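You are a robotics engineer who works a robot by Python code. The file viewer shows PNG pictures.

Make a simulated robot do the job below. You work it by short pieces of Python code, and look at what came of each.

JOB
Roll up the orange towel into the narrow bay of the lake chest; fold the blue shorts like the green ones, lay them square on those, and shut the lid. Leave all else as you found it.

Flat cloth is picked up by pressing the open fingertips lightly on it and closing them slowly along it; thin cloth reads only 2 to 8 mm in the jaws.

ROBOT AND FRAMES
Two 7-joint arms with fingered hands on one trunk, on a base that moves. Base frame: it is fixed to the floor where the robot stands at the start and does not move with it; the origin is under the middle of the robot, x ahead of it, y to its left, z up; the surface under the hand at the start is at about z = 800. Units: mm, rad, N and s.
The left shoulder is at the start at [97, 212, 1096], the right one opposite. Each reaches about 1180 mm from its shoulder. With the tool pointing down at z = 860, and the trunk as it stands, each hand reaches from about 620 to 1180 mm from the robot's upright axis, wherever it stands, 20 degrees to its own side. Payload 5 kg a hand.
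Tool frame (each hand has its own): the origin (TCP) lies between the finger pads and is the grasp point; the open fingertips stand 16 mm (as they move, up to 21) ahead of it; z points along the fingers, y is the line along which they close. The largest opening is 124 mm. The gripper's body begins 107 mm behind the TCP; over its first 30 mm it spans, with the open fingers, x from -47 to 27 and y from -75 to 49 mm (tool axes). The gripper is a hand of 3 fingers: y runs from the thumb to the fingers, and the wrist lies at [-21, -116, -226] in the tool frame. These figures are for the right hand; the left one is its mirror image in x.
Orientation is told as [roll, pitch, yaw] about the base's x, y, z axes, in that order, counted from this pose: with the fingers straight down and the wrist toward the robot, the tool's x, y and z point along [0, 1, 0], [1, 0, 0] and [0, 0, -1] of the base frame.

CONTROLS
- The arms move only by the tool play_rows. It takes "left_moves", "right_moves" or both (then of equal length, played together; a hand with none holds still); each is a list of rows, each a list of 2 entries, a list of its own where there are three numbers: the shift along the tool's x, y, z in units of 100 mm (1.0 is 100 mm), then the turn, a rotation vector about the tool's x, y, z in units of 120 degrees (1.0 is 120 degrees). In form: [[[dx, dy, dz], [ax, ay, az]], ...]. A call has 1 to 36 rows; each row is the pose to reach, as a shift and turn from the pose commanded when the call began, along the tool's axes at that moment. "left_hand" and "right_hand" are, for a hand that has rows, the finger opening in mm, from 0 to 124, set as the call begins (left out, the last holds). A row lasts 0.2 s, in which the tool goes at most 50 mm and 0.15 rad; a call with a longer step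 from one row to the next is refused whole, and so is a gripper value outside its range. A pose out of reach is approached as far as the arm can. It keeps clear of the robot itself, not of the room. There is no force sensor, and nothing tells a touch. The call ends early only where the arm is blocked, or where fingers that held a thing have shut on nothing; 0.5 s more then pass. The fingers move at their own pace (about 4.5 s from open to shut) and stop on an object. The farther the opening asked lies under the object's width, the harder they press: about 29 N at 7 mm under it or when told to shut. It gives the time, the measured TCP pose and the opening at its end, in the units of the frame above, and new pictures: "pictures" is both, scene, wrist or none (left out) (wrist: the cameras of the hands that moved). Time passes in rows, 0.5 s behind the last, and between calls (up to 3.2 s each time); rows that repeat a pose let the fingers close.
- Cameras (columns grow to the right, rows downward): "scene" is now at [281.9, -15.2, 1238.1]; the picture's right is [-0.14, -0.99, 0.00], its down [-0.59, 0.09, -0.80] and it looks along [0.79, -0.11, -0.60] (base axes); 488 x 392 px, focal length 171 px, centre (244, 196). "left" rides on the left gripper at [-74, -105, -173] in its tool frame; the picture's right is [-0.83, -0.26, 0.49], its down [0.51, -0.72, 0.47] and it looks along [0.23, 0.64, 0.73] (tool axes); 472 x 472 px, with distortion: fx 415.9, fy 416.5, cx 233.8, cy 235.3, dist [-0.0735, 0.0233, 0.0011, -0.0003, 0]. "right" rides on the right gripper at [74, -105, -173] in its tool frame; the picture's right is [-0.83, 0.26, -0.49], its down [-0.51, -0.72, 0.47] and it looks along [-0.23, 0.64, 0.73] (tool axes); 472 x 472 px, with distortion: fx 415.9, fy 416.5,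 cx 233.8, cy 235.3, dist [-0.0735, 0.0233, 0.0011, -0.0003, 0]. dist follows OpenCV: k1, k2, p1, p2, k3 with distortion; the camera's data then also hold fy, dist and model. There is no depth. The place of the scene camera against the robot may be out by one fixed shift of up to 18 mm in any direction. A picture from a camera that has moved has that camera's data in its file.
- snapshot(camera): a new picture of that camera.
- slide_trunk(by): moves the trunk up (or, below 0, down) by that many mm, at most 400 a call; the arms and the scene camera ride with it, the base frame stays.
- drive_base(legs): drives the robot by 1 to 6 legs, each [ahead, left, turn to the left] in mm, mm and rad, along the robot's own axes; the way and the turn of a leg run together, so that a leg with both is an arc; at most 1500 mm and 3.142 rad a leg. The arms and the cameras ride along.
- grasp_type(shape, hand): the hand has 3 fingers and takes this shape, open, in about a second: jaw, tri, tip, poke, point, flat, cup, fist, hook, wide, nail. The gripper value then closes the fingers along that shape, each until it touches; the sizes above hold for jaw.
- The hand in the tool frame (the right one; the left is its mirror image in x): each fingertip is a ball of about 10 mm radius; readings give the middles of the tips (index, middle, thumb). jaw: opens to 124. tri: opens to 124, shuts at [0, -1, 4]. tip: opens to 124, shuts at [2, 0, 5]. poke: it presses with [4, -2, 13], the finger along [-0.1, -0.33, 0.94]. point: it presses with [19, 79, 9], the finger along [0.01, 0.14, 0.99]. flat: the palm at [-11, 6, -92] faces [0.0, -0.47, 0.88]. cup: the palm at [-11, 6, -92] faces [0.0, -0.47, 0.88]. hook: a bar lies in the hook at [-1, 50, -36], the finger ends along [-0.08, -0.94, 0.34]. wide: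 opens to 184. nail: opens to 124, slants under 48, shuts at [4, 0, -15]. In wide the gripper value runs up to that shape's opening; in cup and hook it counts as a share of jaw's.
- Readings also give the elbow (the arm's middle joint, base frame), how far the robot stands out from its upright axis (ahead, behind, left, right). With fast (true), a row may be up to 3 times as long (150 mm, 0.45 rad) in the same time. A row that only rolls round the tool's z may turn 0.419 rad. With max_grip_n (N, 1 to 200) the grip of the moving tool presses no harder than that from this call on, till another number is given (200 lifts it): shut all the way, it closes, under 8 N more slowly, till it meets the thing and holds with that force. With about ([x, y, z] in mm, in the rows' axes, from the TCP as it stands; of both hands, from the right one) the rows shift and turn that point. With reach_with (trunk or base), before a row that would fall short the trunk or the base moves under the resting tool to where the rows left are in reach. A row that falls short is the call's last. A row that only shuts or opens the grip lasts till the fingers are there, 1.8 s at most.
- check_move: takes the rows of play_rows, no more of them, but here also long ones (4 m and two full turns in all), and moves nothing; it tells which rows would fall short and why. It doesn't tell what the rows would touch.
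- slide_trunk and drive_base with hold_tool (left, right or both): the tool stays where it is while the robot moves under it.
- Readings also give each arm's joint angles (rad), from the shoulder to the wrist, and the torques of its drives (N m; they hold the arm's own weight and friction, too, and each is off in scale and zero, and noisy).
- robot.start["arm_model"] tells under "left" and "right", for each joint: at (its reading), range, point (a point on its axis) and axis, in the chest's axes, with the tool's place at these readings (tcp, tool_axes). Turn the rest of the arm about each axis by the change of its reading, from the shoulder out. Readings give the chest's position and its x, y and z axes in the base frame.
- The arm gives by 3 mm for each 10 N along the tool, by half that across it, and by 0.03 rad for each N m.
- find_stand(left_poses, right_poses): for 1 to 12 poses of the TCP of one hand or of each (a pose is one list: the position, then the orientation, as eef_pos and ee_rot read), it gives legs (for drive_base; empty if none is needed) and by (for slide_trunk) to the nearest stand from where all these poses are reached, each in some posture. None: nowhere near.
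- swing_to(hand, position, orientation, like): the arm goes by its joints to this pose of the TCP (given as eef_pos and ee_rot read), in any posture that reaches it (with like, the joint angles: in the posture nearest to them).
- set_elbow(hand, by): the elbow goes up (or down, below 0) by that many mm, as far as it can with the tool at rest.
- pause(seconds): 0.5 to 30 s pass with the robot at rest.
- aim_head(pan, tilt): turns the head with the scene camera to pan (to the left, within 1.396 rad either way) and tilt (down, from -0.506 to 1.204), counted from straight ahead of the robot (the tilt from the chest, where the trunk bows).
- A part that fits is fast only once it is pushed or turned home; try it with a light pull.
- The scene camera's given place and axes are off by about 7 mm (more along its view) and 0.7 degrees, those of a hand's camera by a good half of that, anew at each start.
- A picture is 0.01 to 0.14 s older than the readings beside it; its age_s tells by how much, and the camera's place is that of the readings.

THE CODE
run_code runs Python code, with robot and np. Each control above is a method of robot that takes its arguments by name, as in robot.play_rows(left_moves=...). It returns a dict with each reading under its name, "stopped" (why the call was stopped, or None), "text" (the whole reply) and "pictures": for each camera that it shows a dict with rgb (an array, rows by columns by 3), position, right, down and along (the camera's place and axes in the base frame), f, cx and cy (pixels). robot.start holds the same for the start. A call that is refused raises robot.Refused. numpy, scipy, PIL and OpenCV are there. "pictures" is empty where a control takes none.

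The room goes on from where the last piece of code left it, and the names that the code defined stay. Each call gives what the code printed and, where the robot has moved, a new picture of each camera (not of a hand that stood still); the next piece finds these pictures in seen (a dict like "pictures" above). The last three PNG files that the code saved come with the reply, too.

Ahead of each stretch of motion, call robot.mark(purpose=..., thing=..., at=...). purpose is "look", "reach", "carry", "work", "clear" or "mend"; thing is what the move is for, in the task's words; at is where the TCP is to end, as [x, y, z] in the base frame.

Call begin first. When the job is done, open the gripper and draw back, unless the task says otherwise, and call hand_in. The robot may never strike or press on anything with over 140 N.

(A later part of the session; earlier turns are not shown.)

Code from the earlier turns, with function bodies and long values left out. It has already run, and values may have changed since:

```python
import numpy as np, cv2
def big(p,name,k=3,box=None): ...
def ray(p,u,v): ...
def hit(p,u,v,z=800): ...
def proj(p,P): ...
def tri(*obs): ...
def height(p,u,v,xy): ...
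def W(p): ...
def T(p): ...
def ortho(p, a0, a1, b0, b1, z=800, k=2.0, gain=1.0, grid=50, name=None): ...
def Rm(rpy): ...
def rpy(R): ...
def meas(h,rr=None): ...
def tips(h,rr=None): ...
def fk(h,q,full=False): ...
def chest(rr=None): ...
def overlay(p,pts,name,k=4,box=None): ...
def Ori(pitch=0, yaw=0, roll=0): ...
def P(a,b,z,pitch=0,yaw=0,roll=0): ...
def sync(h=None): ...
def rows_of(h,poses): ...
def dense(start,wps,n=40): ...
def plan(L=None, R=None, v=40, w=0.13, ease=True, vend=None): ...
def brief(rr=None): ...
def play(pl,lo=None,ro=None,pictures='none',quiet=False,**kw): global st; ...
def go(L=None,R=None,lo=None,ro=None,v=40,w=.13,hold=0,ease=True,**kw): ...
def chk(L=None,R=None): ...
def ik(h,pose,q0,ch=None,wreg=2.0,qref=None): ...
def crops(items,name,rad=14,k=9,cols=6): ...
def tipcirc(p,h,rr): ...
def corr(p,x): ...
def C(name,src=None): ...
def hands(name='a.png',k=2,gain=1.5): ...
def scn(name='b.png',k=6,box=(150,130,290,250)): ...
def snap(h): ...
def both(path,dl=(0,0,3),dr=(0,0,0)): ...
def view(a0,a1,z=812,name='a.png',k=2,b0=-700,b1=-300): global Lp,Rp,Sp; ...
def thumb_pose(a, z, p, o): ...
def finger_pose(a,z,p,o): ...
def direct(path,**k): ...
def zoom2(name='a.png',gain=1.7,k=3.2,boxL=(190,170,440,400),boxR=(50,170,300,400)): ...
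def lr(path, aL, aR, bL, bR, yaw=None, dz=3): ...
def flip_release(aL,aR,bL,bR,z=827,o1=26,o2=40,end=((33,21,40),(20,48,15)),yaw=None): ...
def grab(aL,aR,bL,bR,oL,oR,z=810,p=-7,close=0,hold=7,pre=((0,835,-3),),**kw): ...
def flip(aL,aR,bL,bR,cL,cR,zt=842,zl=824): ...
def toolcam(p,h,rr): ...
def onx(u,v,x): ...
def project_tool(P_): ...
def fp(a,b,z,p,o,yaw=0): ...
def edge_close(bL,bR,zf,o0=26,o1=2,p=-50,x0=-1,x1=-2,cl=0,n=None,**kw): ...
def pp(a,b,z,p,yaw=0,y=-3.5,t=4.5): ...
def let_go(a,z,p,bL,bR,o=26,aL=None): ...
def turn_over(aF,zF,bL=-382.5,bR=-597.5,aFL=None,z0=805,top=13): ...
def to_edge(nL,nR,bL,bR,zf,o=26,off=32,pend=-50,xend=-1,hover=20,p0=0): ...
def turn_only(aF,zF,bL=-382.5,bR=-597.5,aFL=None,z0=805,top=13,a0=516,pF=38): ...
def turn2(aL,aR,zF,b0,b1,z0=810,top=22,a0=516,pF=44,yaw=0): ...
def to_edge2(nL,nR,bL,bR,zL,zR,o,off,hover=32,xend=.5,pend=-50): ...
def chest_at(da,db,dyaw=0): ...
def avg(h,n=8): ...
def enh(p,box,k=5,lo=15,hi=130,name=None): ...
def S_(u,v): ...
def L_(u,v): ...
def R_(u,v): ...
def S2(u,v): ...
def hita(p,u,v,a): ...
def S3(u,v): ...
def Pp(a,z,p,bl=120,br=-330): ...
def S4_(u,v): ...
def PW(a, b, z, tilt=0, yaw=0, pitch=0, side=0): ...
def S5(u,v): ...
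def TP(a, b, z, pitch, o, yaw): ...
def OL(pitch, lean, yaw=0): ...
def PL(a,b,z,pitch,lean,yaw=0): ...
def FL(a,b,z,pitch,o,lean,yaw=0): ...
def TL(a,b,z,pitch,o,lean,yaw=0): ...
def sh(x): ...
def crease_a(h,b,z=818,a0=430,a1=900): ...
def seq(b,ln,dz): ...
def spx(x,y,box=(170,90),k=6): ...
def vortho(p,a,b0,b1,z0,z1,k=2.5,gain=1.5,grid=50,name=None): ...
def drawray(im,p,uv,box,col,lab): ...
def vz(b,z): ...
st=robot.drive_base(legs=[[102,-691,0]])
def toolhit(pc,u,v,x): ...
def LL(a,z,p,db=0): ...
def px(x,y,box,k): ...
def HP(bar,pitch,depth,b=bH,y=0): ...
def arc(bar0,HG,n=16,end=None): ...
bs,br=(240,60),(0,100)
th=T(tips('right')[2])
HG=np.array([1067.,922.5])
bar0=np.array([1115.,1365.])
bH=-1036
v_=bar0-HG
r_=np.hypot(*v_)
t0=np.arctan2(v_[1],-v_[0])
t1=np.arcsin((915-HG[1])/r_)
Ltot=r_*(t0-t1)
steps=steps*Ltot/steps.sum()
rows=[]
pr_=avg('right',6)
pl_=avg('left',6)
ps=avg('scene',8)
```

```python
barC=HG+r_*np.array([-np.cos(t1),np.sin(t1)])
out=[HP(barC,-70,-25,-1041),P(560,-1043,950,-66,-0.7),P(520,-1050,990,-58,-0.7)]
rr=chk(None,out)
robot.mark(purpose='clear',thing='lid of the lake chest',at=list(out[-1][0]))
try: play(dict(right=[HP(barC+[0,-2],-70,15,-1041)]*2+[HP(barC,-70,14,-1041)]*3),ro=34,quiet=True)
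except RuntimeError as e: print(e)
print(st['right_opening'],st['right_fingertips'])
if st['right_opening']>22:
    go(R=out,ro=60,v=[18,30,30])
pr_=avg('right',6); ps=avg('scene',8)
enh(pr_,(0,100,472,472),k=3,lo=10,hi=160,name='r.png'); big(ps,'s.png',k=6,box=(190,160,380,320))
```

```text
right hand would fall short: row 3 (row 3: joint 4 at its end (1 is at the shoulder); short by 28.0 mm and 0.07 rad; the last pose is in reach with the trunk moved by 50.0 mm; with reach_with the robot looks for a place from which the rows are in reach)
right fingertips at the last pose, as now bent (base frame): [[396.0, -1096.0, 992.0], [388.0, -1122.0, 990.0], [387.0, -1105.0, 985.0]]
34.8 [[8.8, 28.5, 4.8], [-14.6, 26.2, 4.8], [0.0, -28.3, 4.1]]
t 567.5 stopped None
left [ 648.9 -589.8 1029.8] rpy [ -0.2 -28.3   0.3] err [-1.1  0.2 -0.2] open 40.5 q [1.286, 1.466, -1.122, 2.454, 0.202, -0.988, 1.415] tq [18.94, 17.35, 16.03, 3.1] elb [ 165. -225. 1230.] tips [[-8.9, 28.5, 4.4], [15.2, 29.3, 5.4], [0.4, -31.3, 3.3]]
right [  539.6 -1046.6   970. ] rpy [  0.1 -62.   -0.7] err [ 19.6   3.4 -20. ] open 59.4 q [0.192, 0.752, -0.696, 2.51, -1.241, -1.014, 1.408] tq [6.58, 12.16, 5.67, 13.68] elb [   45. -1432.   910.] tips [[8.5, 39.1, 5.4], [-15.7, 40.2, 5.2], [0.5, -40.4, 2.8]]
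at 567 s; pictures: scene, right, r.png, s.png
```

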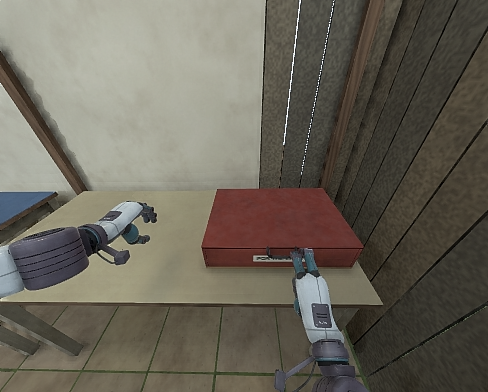

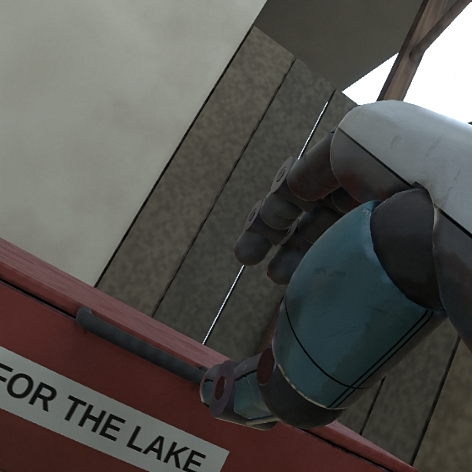

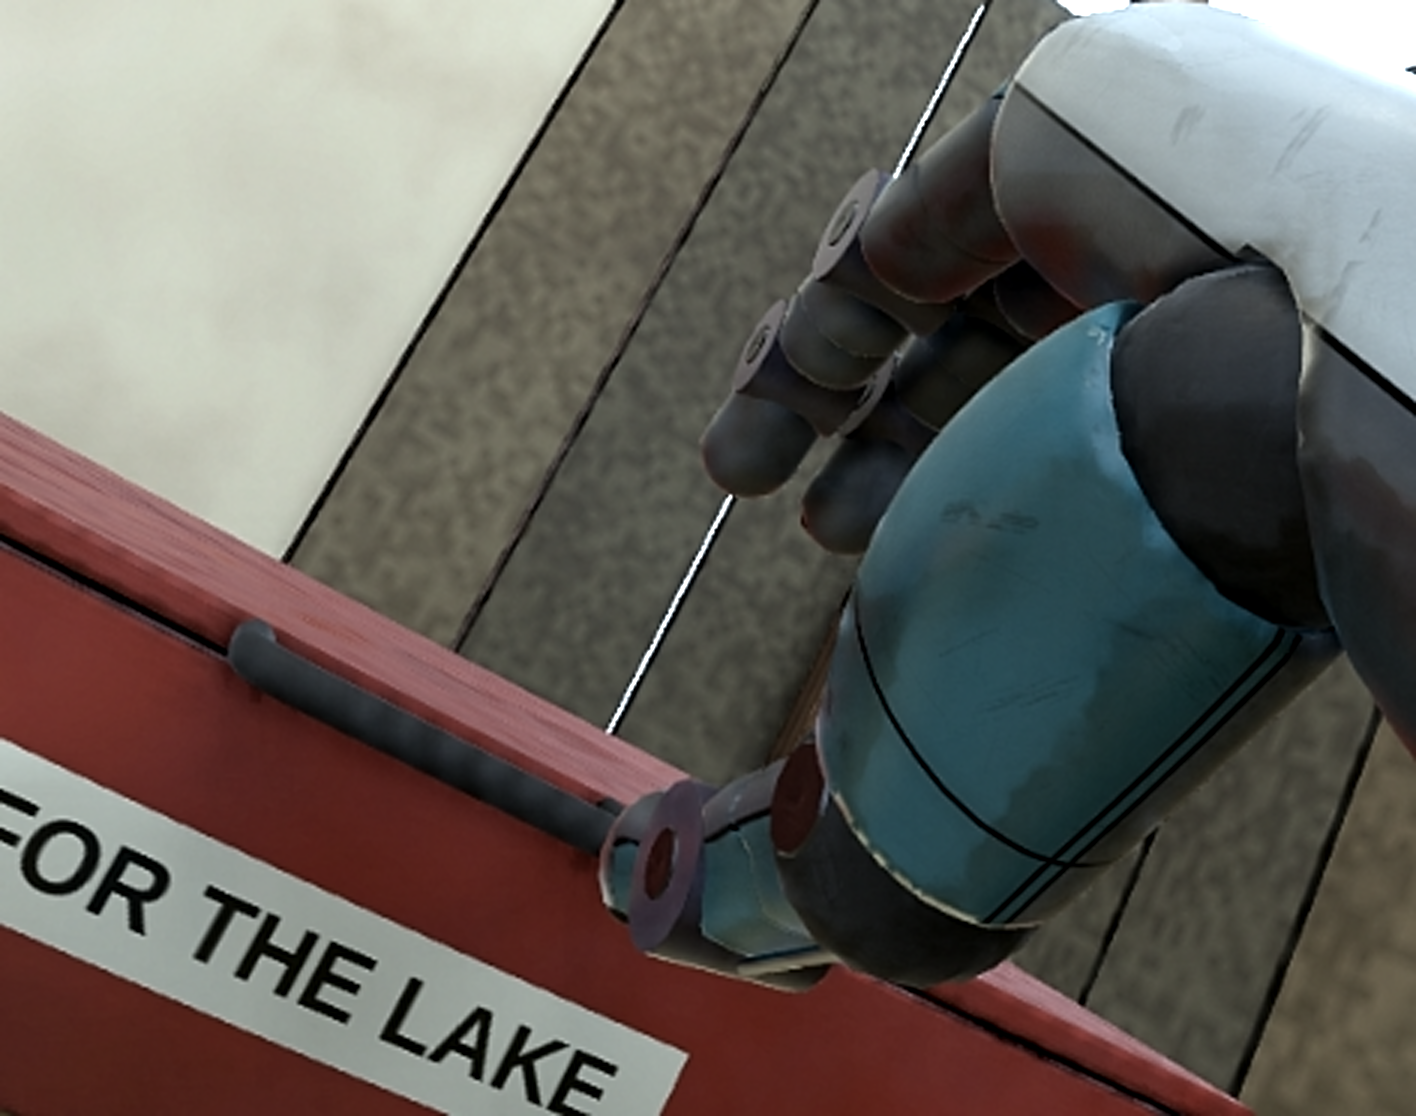

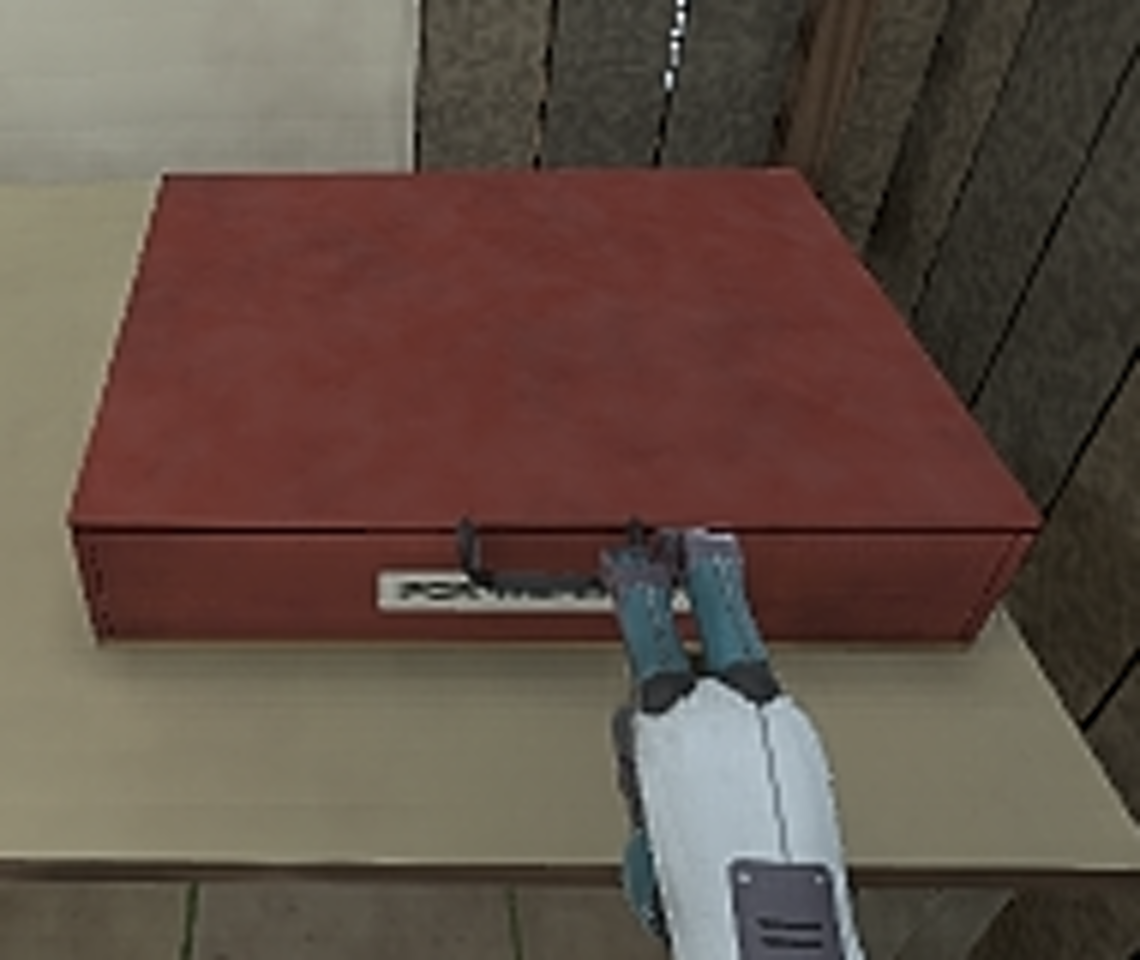

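```python
pl_=avg('left',16); pr_=avg('right',12)
enh(pl_,(355,135,472,255),k=10,lo=20,hi=150,name='l.png')
vortho(pr_,665,-1180,-900,860,945,k=6,gain=2.0,grid=10,name='v.png')
big(avg('scene',6),'s.png',k=3)
```

```text
at 567 s; pictures: l.png, v.png, s.png
```

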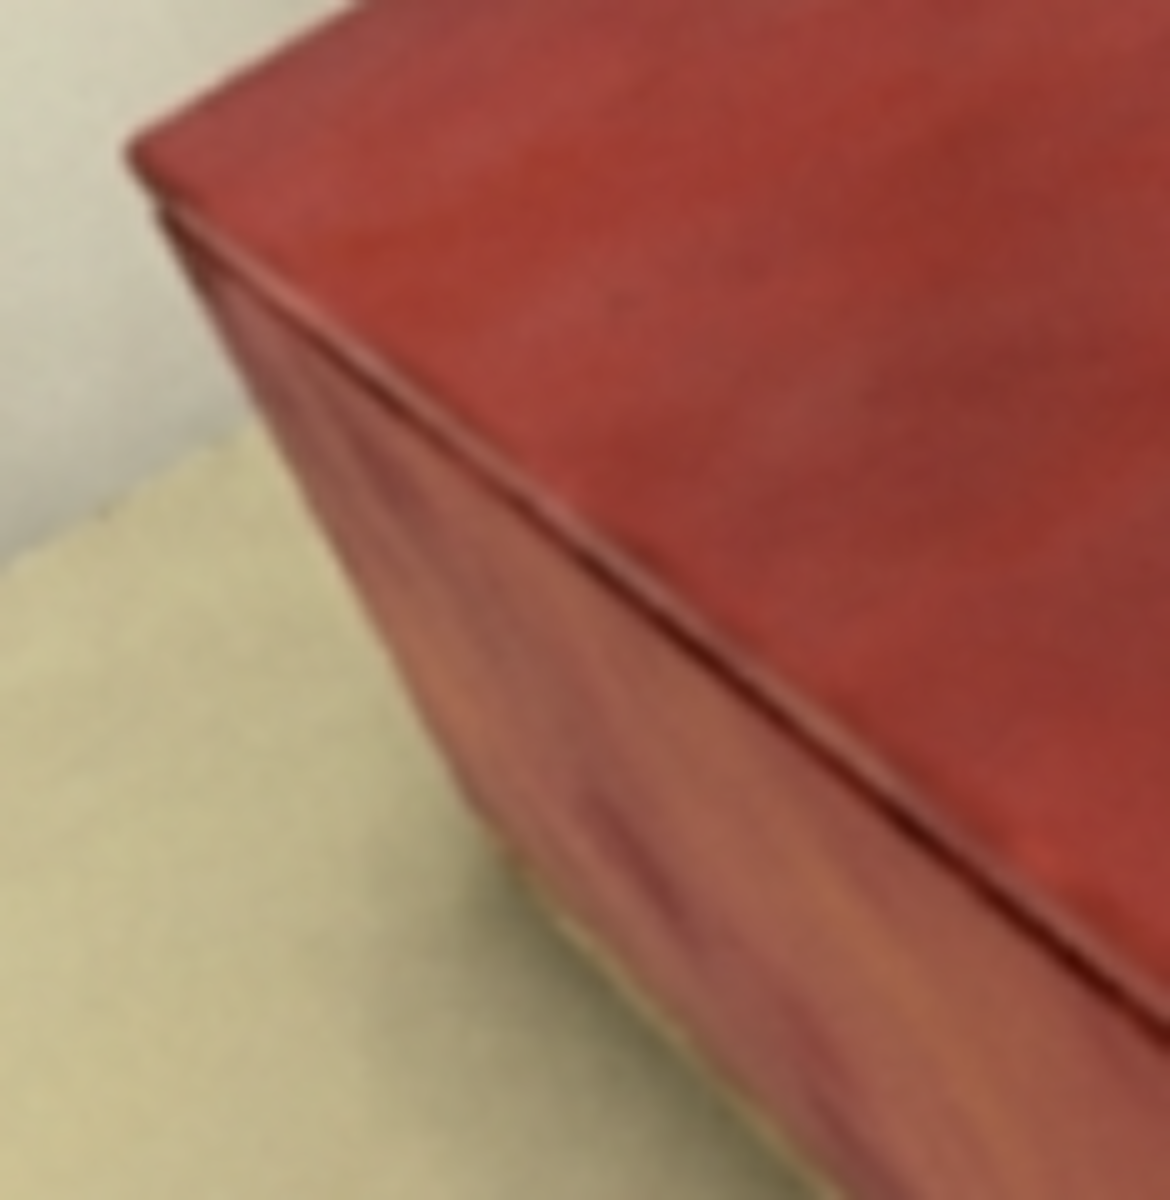

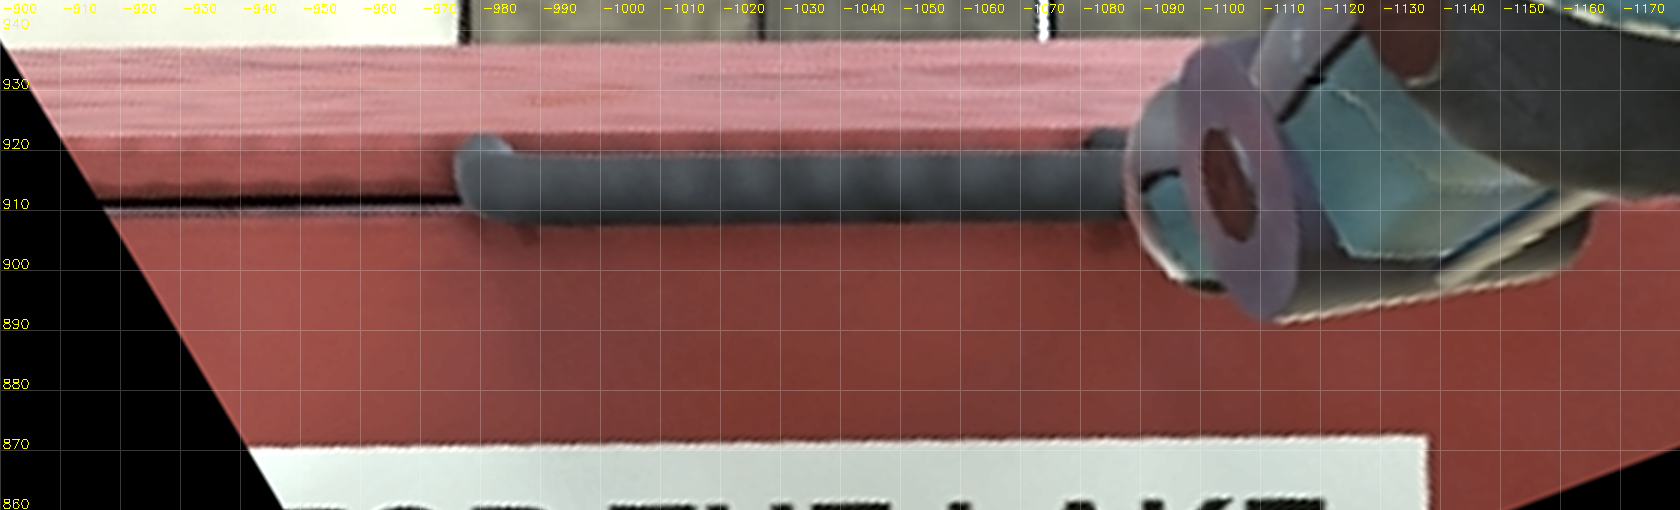

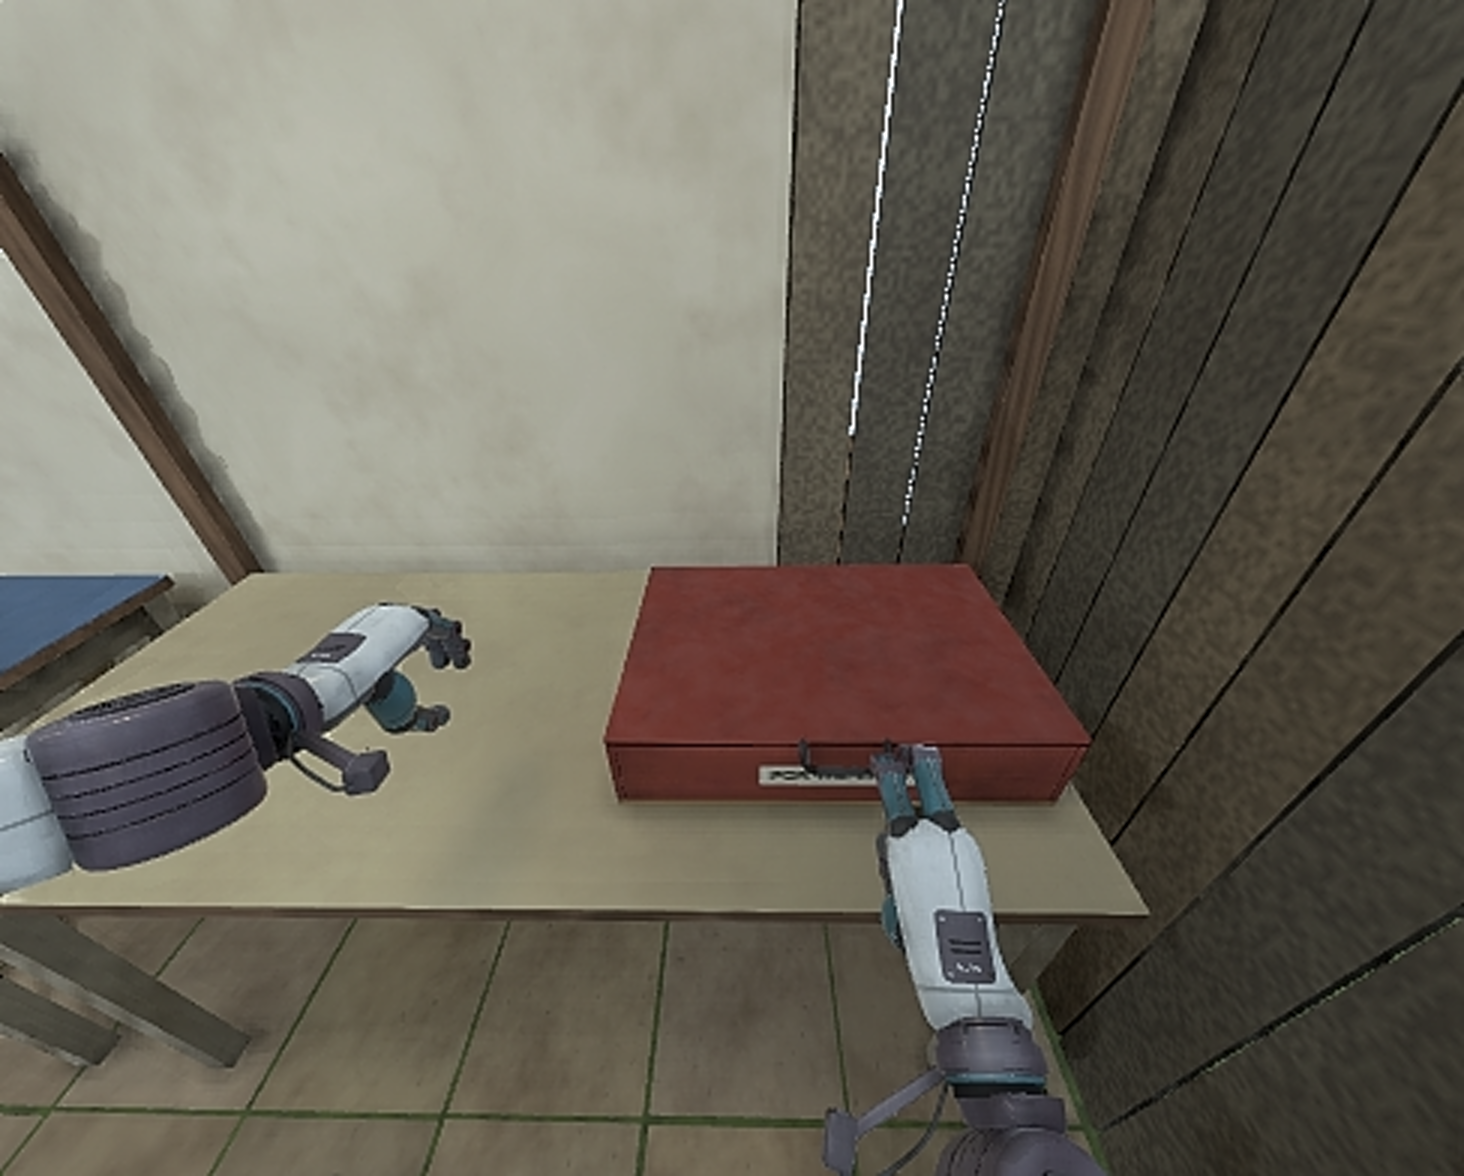

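Request:
hand_in()

```text
Handed in.
```

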